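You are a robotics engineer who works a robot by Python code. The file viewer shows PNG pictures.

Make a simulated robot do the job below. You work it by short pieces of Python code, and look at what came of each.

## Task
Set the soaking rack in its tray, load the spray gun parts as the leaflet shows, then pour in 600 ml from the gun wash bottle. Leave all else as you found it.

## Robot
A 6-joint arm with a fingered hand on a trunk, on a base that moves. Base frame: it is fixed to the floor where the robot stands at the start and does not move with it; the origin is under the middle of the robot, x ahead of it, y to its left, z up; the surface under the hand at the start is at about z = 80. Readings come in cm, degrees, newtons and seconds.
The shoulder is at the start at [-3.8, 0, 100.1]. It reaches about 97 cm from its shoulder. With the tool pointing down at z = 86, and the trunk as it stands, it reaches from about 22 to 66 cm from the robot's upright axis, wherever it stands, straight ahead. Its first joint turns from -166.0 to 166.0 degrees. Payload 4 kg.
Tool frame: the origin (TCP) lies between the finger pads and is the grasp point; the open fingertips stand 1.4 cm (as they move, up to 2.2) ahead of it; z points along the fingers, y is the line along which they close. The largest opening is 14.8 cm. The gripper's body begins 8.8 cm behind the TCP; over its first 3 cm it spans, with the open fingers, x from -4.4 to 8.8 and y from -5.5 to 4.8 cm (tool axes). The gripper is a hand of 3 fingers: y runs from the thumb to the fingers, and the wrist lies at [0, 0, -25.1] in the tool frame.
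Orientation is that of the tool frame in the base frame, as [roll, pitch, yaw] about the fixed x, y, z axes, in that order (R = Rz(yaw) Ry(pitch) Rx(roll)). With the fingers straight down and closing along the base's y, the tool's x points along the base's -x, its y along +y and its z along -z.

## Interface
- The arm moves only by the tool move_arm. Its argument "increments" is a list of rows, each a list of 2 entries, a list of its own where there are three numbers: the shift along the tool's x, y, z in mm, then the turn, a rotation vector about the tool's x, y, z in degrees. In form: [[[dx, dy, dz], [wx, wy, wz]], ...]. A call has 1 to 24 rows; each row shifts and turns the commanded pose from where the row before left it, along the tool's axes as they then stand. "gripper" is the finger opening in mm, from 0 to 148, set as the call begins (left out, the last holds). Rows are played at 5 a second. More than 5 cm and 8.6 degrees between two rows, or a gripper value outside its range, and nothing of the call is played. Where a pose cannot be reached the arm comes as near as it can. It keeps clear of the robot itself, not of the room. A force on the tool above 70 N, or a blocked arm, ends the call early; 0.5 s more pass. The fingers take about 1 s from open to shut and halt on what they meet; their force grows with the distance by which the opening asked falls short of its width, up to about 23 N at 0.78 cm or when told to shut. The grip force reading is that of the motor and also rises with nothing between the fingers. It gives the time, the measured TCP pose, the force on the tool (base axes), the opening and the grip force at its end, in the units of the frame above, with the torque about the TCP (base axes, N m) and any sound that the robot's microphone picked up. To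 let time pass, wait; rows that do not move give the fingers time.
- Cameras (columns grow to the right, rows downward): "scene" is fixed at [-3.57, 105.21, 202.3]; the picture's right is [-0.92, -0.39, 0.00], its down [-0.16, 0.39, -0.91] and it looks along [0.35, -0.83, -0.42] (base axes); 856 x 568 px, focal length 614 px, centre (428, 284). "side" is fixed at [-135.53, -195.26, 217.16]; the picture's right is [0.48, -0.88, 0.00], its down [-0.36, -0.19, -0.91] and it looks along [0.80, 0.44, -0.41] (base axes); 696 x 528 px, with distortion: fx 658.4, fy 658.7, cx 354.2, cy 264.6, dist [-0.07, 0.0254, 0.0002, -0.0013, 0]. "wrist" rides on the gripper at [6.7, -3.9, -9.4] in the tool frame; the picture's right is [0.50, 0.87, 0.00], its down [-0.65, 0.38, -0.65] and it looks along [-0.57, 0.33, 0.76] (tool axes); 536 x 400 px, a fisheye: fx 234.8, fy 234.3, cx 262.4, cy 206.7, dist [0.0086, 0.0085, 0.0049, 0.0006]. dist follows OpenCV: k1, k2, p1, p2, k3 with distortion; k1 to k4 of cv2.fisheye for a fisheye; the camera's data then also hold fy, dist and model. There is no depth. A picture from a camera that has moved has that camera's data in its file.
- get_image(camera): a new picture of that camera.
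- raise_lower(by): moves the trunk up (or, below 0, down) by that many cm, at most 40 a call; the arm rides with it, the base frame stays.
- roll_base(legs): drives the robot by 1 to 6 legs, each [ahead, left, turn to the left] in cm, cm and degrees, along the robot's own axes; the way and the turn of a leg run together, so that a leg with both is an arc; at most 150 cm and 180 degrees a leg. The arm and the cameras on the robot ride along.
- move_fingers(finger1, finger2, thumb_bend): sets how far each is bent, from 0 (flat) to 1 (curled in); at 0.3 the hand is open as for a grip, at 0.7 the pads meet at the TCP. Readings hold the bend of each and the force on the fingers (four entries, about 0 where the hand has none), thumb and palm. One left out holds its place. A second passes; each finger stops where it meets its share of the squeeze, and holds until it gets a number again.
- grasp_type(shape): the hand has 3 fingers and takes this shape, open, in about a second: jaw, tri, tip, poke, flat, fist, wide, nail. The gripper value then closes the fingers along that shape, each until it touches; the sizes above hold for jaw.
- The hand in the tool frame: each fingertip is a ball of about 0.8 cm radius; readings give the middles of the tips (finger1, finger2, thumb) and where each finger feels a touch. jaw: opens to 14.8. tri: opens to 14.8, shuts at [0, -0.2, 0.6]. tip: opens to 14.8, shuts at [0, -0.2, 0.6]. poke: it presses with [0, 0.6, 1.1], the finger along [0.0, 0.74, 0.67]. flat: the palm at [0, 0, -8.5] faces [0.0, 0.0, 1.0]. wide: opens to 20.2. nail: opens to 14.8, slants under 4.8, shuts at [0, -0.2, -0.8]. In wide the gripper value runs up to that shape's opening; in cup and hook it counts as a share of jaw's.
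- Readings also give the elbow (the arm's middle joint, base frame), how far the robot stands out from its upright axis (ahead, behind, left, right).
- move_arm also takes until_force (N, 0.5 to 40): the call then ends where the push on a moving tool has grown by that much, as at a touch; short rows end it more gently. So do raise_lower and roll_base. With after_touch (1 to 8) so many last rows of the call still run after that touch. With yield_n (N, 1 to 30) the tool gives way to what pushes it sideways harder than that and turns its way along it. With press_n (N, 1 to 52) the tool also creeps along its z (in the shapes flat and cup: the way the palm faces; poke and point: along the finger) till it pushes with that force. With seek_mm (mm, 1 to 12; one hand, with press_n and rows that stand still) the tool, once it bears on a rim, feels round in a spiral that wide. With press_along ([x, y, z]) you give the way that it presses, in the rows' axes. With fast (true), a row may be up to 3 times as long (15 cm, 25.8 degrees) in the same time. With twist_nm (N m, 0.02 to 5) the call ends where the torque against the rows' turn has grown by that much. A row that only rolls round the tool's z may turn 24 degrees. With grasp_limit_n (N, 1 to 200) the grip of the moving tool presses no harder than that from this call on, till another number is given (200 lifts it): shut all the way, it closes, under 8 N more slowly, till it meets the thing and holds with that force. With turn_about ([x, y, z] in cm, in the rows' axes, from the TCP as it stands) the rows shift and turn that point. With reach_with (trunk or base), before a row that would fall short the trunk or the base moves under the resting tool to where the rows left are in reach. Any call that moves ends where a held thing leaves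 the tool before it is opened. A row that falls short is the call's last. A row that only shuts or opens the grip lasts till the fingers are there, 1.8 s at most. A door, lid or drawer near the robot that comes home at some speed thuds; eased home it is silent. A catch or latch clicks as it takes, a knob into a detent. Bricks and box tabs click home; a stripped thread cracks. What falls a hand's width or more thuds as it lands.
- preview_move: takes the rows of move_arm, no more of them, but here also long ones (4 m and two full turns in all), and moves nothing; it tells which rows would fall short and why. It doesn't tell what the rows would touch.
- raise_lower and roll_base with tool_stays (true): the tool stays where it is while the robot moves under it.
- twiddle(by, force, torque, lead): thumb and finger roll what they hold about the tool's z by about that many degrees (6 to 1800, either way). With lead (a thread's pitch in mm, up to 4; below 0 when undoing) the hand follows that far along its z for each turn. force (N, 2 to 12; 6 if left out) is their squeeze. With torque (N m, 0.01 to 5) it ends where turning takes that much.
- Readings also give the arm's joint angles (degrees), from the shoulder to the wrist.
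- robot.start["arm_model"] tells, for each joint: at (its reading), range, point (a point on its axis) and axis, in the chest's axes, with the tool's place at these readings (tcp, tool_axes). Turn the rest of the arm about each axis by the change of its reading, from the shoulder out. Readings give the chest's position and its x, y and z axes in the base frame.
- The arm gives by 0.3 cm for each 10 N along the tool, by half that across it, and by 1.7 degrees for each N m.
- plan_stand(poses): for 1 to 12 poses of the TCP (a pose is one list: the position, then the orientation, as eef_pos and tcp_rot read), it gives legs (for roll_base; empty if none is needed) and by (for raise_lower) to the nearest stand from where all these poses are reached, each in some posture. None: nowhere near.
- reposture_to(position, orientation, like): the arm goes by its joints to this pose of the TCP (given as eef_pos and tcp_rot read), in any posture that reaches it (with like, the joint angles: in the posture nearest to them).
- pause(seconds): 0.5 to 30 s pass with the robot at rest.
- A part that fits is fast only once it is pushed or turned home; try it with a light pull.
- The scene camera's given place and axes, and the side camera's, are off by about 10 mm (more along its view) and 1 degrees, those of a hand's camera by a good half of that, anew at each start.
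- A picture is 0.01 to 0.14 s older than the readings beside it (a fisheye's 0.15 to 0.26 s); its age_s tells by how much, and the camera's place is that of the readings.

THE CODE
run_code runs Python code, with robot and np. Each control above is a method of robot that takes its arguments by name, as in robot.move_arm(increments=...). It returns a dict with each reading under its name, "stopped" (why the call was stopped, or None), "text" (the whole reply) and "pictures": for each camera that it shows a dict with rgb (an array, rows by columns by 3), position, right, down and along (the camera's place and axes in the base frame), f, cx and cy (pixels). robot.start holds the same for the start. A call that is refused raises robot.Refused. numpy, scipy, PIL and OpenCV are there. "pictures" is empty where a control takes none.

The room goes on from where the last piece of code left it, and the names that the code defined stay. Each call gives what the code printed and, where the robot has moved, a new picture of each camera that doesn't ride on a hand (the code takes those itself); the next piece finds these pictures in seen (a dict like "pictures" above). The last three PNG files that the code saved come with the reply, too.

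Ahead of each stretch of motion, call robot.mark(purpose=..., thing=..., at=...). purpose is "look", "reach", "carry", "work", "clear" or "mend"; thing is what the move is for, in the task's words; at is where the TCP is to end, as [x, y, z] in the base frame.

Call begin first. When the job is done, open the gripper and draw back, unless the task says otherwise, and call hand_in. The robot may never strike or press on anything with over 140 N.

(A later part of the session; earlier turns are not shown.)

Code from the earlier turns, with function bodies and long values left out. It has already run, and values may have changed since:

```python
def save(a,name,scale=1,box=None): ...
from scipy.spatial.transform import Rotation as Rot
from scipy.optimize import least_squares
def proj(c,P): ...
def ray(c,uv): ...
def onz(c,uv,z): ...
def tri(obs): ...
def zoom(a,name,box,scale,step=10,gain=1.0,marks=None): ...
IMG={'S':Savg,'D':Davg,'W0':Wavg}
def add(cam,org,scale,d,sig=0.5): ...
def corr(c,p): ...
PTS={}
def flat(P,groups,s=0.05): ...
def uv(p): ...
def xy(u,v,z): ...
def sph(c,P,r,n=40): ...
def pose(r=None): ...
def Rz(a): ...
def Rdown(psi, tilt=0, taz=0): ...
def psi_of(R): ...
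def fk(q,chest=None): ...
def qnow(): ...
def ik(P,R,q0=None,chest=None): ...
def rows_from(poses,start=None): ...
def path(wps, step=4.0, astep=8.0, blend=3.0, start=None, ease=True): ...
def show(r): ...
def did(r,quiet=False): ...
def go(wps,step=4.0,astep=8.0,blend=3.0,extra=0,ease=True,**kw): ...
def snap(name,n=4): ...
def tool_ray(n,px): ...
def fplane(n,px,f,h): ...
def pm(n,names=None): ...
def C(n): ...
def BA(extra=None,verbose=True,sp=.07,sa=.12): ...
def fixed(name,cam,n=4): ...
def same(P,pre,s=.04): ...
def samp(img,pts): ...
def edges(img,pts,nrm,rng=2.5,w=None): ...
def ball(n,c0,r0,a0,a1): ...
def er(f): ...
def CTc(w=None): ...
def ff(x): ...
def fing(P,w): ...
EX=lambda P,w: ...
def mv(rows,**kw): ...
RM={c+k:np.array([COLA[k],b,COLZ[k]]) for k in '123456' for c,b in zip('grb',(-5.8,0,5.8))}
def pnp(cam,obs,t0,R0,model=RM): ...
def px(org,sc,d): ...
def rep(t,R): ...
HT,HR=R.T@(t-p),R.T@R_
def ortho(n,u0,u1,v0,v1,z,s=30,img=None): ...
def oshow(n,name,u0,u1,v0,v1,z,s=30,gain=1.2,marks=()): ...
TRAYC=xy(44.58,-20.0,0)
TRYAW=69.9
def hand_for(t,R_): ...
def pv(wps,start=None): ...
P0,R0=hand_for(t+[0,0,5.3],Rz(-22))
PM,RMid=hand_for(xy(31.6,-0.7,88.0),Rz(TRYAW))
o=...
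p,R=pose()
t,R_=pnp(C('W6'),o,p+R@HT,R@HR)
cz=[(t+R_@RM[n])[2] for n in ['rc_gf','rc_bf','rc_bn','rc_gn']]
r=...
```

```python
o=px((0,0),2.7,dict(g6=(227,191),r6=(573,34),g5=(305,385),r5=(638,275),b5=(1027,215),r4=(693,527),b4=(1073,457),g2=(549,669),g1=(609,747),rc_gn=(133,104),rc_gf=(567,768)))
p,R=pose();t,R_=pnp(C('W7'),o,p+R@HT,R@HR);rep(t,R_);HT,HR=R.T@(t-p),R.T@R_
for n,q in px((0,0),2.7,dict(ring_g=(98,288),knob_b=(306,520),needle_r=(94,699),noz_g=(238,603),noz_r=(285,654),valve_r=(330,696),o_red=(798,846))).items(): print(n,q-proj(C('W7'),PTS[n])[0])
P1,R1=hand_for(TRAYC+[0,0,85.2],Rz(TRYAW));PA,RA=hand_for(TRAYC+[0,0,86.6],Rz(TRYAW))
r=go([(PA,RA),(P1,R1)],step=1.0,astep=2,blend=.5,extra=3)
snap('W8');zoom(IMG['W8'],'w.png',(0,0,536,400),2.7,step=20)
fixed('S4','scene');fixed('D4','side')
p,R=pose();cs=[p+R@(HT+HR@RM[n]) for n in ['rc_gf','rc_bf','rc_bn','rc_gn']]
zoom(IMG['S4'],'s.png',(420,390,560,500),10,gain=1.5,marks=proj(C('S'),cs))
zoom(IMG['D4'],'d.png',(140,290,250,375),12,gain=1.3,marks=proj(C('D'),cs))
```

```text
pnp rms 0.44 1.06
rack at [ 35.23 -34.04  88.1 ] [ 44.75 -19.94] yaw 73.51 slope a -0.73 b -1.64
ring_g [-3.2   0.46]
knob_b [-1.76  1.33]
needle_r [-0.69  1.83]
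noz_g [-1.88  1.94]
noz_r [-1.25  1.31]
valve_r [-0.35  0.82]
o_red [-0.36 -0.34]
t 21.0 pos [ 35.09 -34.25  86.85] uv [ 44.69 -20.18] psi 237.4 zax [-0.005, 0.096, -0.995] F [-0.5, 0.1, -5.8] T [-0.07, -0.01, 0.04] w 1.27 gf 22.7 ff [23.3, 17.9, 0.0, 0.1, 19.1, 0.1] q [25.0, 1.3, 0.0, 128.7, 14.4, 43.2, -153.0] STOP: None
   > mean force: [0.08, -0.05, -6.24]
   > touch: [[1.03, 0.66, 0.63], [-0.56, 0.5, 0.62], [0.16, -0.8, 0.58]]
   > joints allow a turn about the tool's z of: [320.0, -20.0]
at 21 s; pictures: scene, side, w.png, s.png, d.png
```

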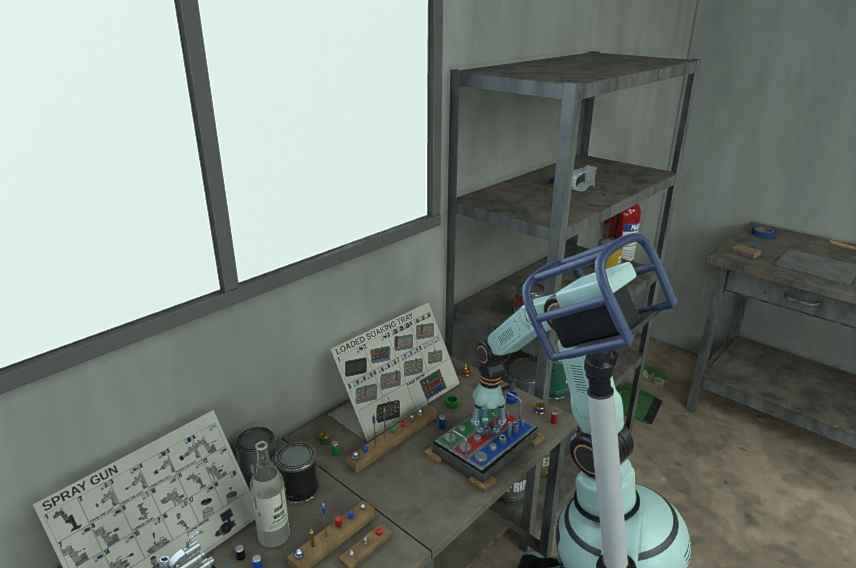

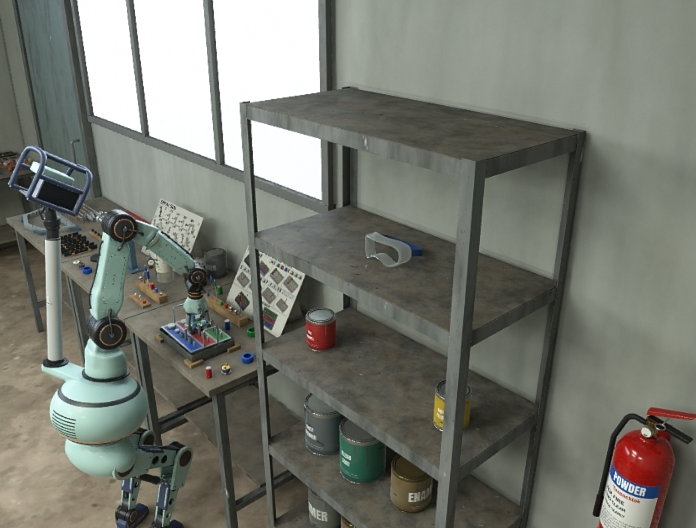

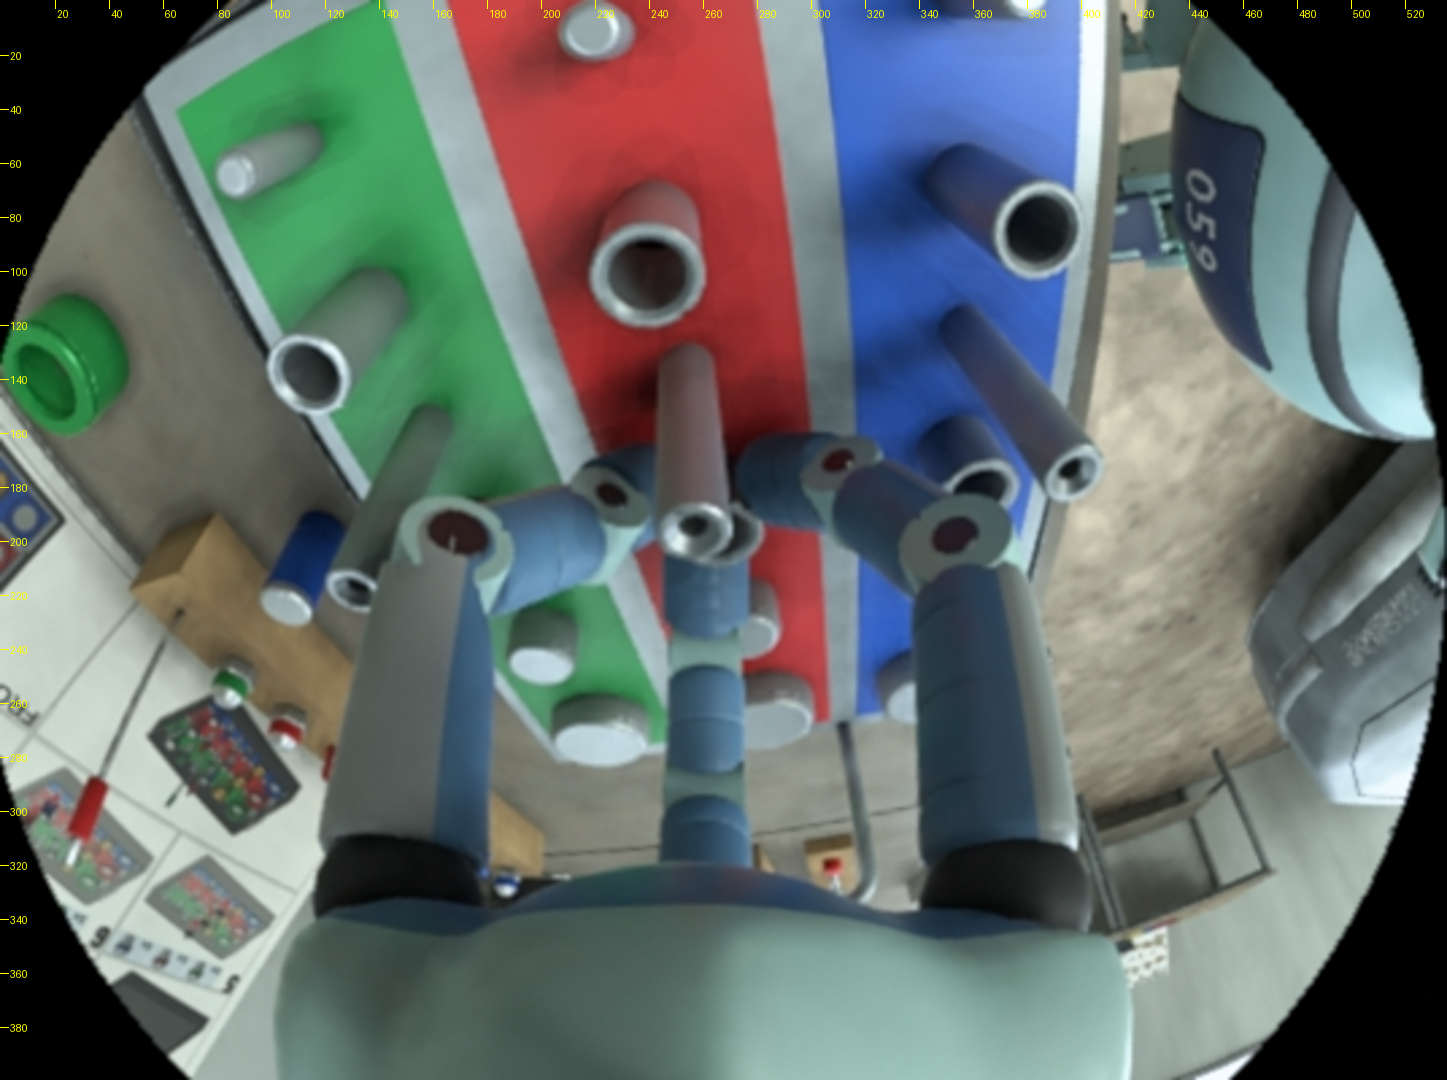

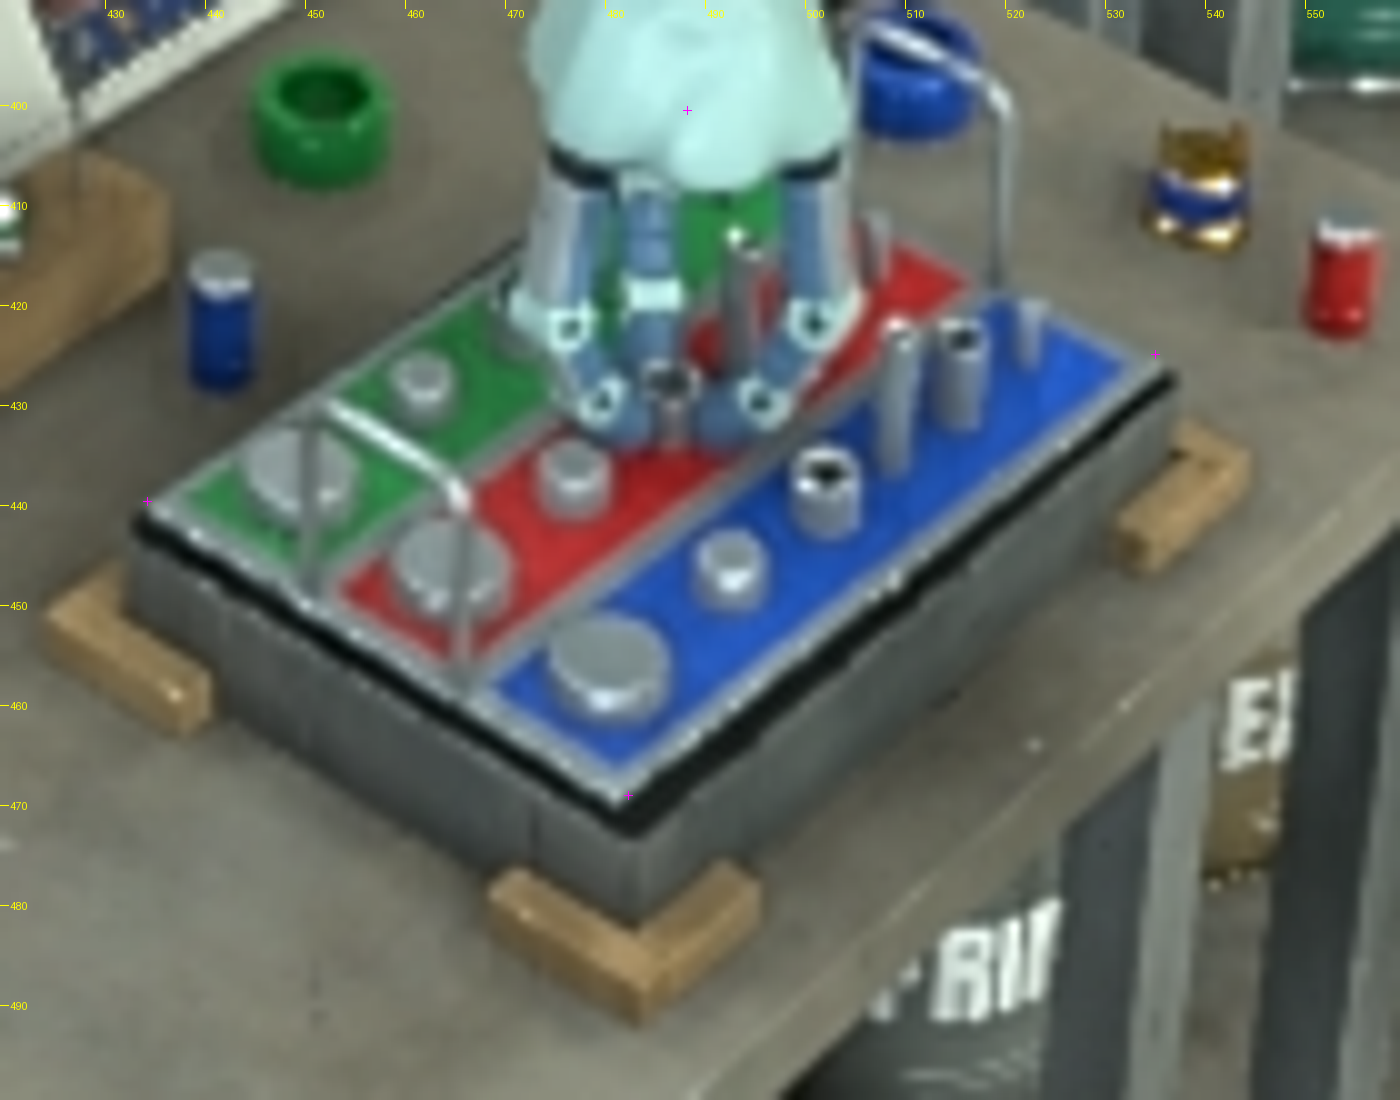

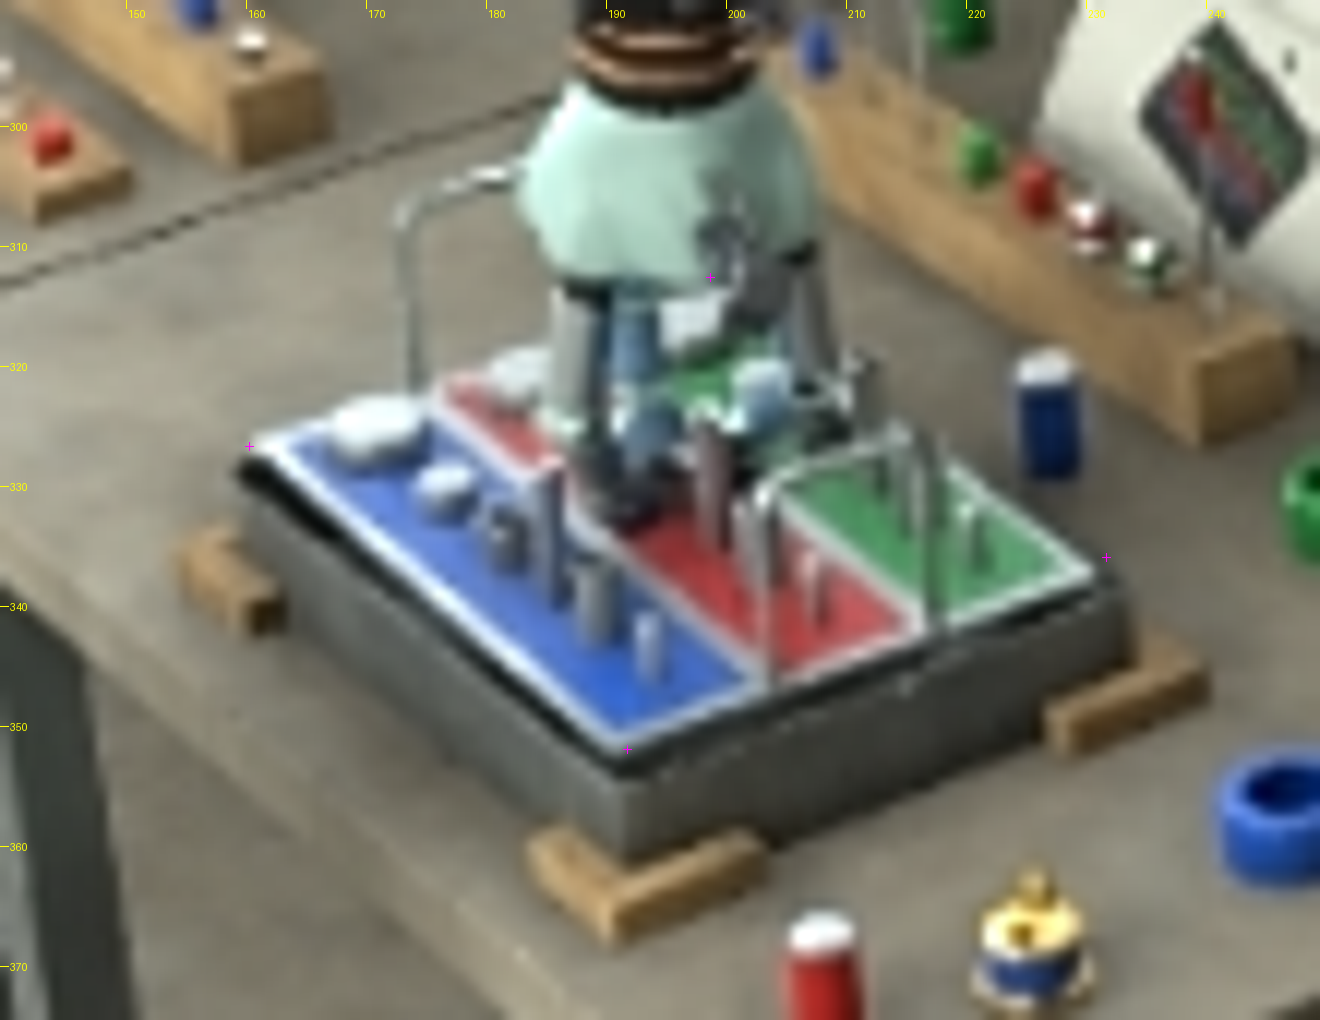

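```python
o=px((0,0),2.7,dict(g6=(236,176),r6=(591,30),g5=(308,374),r5=(647,276),b5=(1036,229),r4=(696,531),b4=(1074,473),g2=(542,664),g1=(599,743),rc_gn=(141,93),rc_gf=(557,761)))
p,R=pose();t,R_=pnp(C('W8'),o,p+R@HT,R@HR);rep(t,R_)
for n,q in px((0,0),2.7,dict(ring_g=(46,381),knob_b=(287,604),needle_r=(88,807),noz_g=(233,686),noz_r=(288,729),o_red=(832,865))).items(): print(n,q-proj(C('W8'),PTS[n])[0])
oS=px((420,390),10,dict(rc_gf=(146,503),rc_bf=(618,805),rc_bn=(1153,368),b1=(609,657),r1=(450,560),g1=(297,465),b2=(731,560),r2=(574,464),g2=(421,373),b3=(824,471),b4=(899,338),b5=(962,338)))
oD=px((140,290),12,dict(rc_bf=(252,447),rc_bn=(620,748),rc_gn=(1098,572),b1=(378,421)))
def pnp2(L,t0,R0):
    def f(x):
        Q=Rot.from_rotvec(x[3:]).as_matrix()@R0
        return np.concatenate([(proj(c,t0+x[:3]+np.array([RM[n] for n in o])@Q.T)-np.array(list(o.values()))).ravel() for c,o in L])
    s=least_squares(f,np.zeros(6),loss='soft_l1');print('rms',np.sqrt((s.fun**2).mean()).round(2))
    return t0+s.x[:3],Rot.from_rotvec(s.x[3:]).as_matrix()@R0
t2,R2_=pnp2([(C('S'),oS),(C('D'),oD)],t,R_);rep(t2,R2_)
```

```text
pnp rms 0.68 2.17
rack at [ 34.95 -33.87  85.14] [ 44.42 -19.88] yaw 68.23 slope a -0.08 b 0.60
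ring_g [0.45 2.45]
knob_b [0.87 1.41]
needle_r [1.3  1.34]
noz_g [0.9  2.76]
noz_r [1.27 1.45]
o_red [ 0.79 -0.57]
rms 0.28
rack at [ 35.09 -33.92  85.  ] [ 44.58 -19.87] yaw 68.72 slope a 0.15 b -0.11
at 21 s; pictures: none, as the robot has not moved
```

```python
p,R=pose();Rn=Rz(1.4)@R
r=go([(p+xy(0.05,-0.12,-0.4),Rn),(p+xy(0.05,-0.12,-3.9),Rn),(p+xy(0.05,-0.12,-5.3),Rn)],step=.7,astep=1.4,blend=0,until_force=5)
snap('W9');zoom(IMG['W9'],'w.png',(0,0,536,400),2.7,step=20)
fixed('S4','scene');zoom(IMG['S4'],'s.png',(420,390,560,500),10,gain=1.5)
```

```text
t 23.7 pos [ 35.13 -34.41  82.37] uv [ 44.78 -20.32] psi 238.7 zax [-0.006, 0.094, -0.996] F [-0.4, -0.2, -5.5] T [-0.08, 0.02, -0.02] w 1.25 gf 23.1 ff [24.7, 18.2, 0.0, 0.0, 19.4, 0.0] q [24.4, 6.9, 0.0, 130.7, 16.3, 35.8, -156.5] STOP: stopped in row 10: the force on the tool changed by as much as was asked; the commanded pose now lies on the row's line, as far along as the tool got
   > touch: [[0.99, 0.69, 0.51], [-0.6, 0.61, 0.53], [0.2, -0.83, 0.56]]
   > joints allow a turn about the tool's z of: [330.0, -10.0]
   > stopped in row 10: the force on the tool changed by as much as was asked; the commanded pose now lies on the row's line, as far along as the tool got
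at 24 s; pictures: scene, side, w.png, s.png
```

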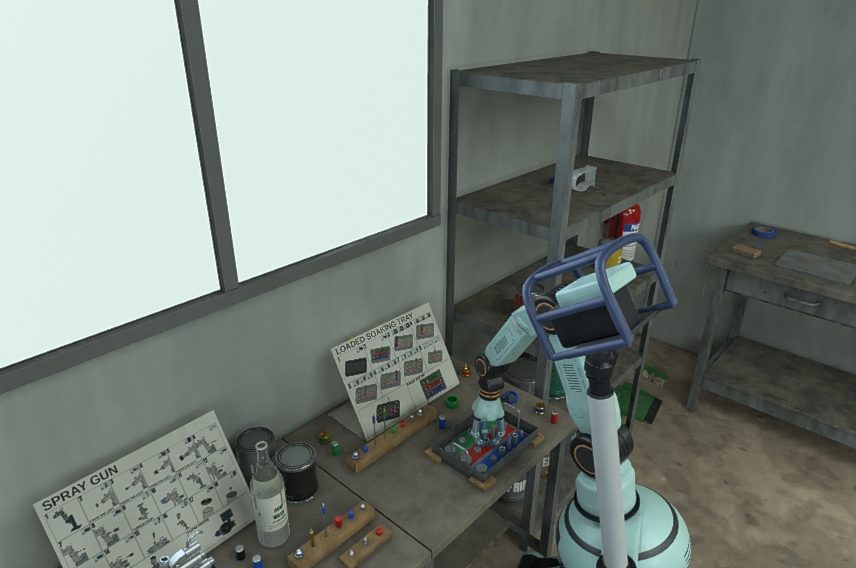

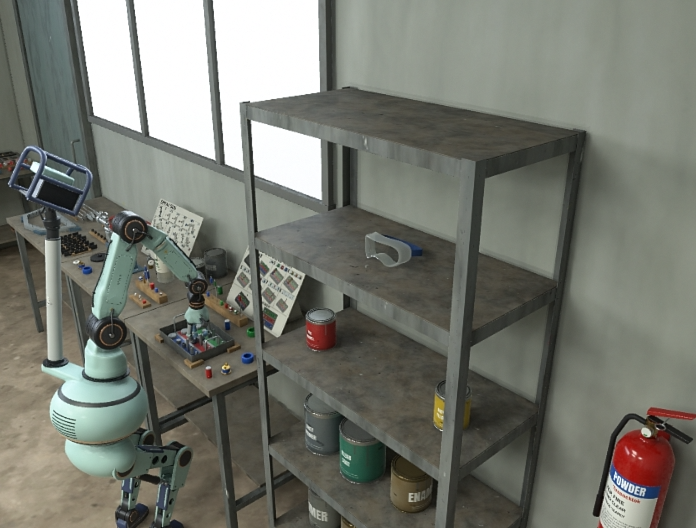

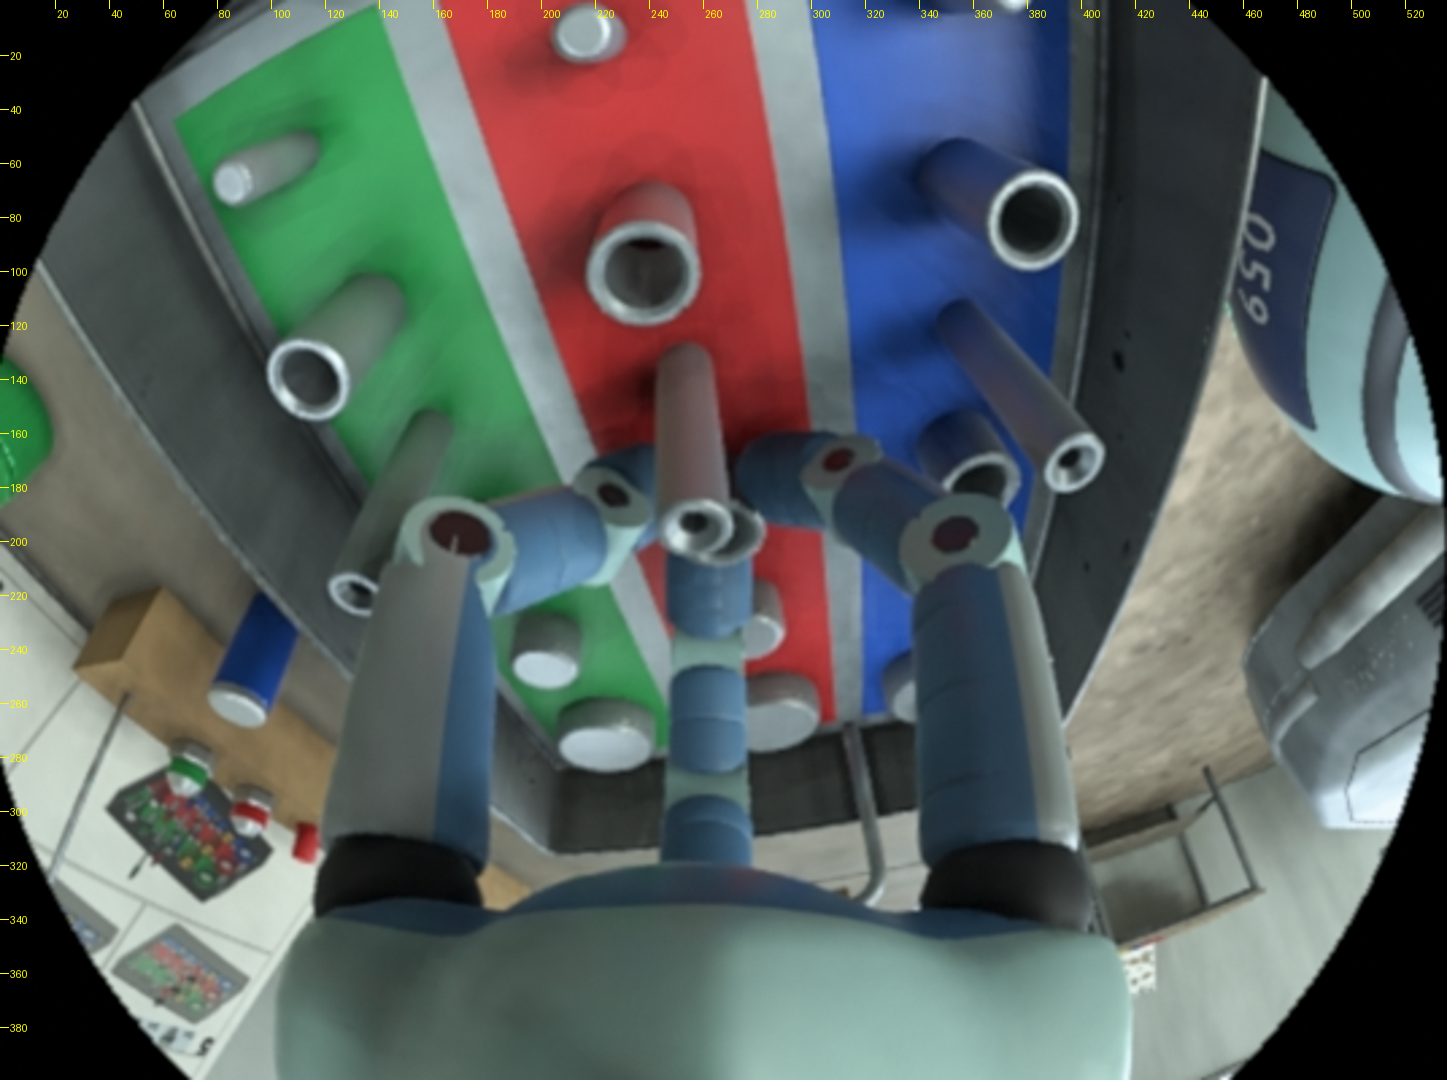

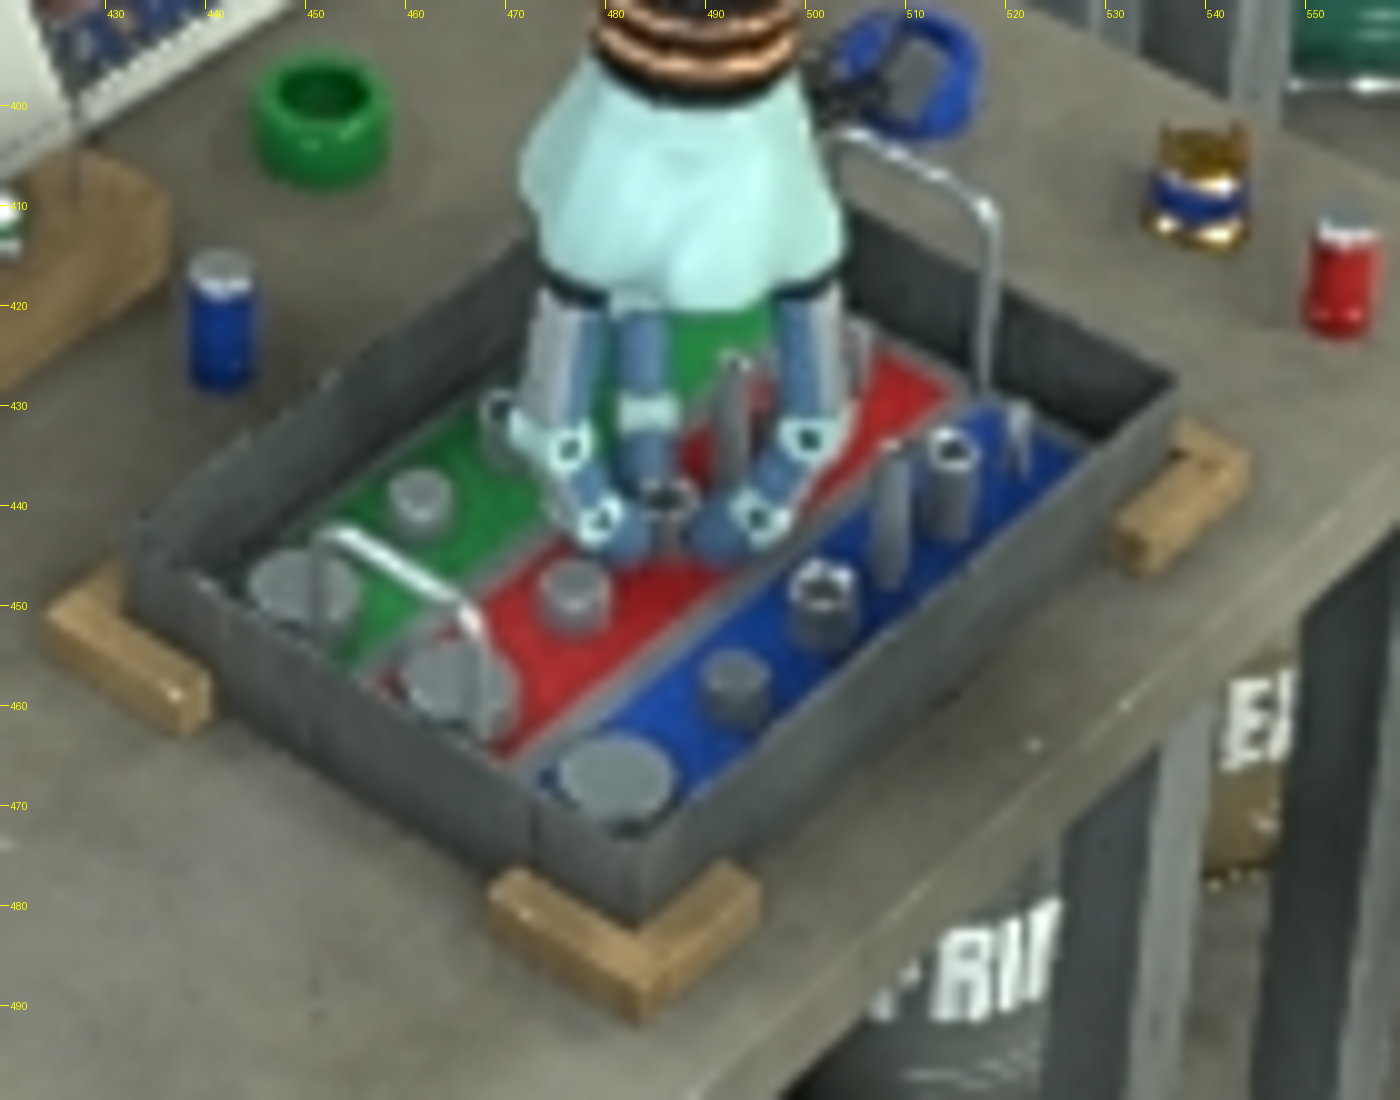

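```python
p,R=pose()
r=go([(p+[0,0,-0.35],None)],step=.2,ease=False,extra=3)
snap('W9');zoom(IMG['W9'],'w.png',(0,0,536,400),2.7,step=20)
```

```text
t 25.2 pos [ 35.12 -34.41  82.34] uv [ 44.77 -20.32] psi 238.7 zax [-0.007, 0.092, -0.996] F [0.1, -1.3, 3.6] T [-0.14, -0.01, -0.01] w 1.26 gf 23.1 ff [25.5, 18.1, 0.1, 0.1, 25.9, 0.0] q [24.4, 6.9, 0.0, 130.8, 16.2, 35.6, -156.4] STOP: None
   > mean force: [0.73, -1.86, 2.33]
   > touch: [[1.03, 0.68, 0.56], [-0.61, 0.6, 0.49], [0.14, -0.87, 0.73]]
   > joints allow a turn about the tool's z of: [330.0, -10.0]
at 25 s; pictures: scene, side, w.png
```

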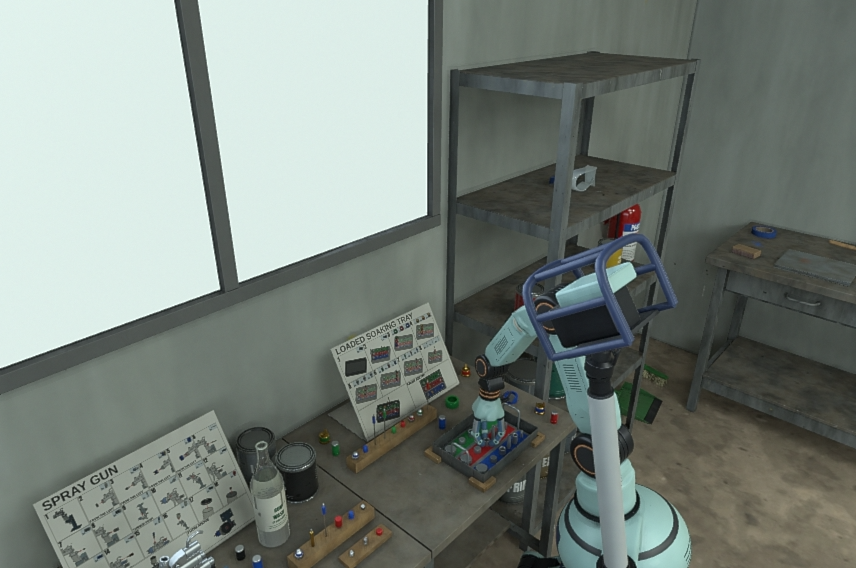

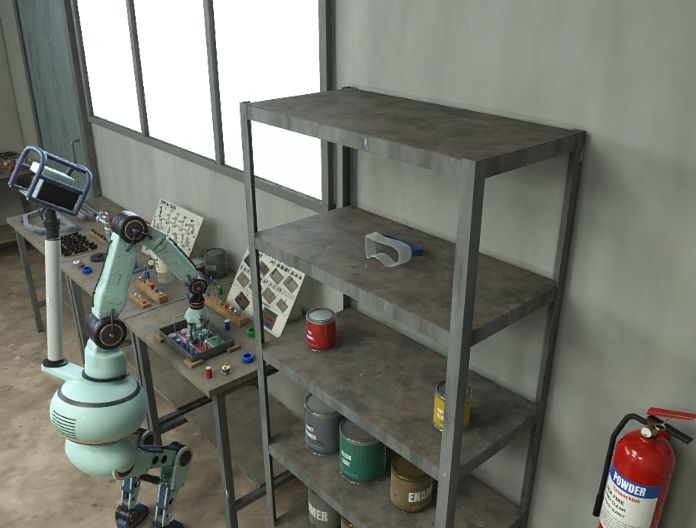

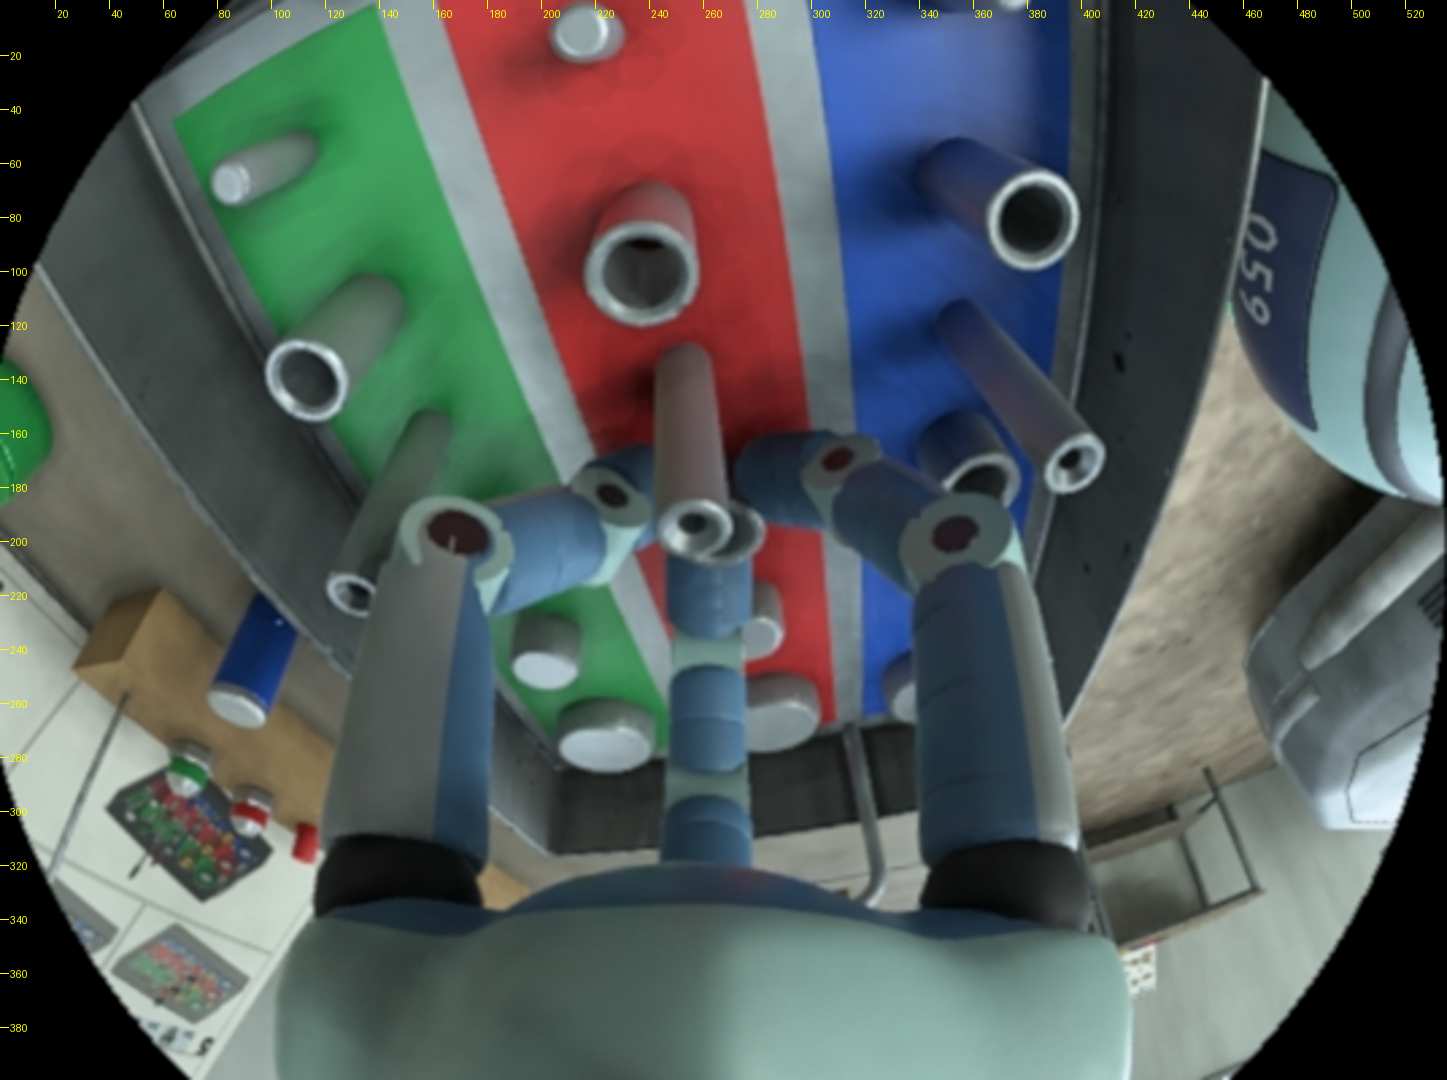

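```python
o=px((0,0),2.7,dict(g6=(231,185),r6=(581,33),g5=(306,380),r5=(641,275),b5=(1032,220),r4=(694,528),b4=(1073,462),g2=(545,669),g1=(605,747)))
p,R=pose();t,R_=pnp(C('W9'),o,p+R@HT,R@HR);rep(t,R_)
def o2p(n,X,Y,u1=57,v1=-3,z=84.06,s=40): return proj(C(n),xy(u1-Y/s,v1-X/s,z))[0]
for a,b,c in [((398,338),(299,353),(221,406)),((502,252),(399,270),(333,314)),((888,773),(765,763),None),((362,508),(269,513),(186,588))]:
    ob=[(C('W0'),o2p('W0',*a)),(C('W1'),o2p('W1',*b))]+([(C('S'),o2p('S',*c))] if c else [])
    P,e=tri(ob);print(uv(P),e)
P,e=tri([(C('W0'),o2p('W0',1158,191)),(C('W1'),o2p('W1',1021,215)),(C('S'),o2p('S',1042,240))]);print('ledge corner',uv(P),e)
fixed('S4','scene');zoom(IMG['S4'],'s.png',(420,390,560,500),10,gain=1.8)
zoom(IMG['W9'],'w.png',(20,0,200,200),7,gain=1.5);zoom(IMG['W9'],'w2.png',(340,0,500,230),6,gain=2.2)
```

```text
pnp rms 0.27 0.68
rack at [ 35.1  -34.1   80.74] [ 44.64 -20.04] yaw 70.40 slope a -0.04 b -0.36
[ 49.76 -12.09  80.06] [array([ 0.1, -0.1]), array([-0.1,  0. ]), array([-0.1,  0. ])]
[ 52.15 -14.98  80.09] [array([-0., -0.]), array([ 0. , -0.2]), array([-0.1, -0.1])]
[ 37.74 -25.66  80.13] [array([-0.1,  0.1]), array([-0. , -0.1])]
[ 45.04 -11.14  80.15] [array([-0. , -0.2]), array([ 0.2, -0.2]), array([-0.1, -0.1])]
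ledge corner [ 53.79 -33.07  80.25] [array([0. , 0.1]), array([-0.2,  0.5]), array([0.2, 0.2])]
at 25 s; pictures: s.png, w.png, w2.png
```

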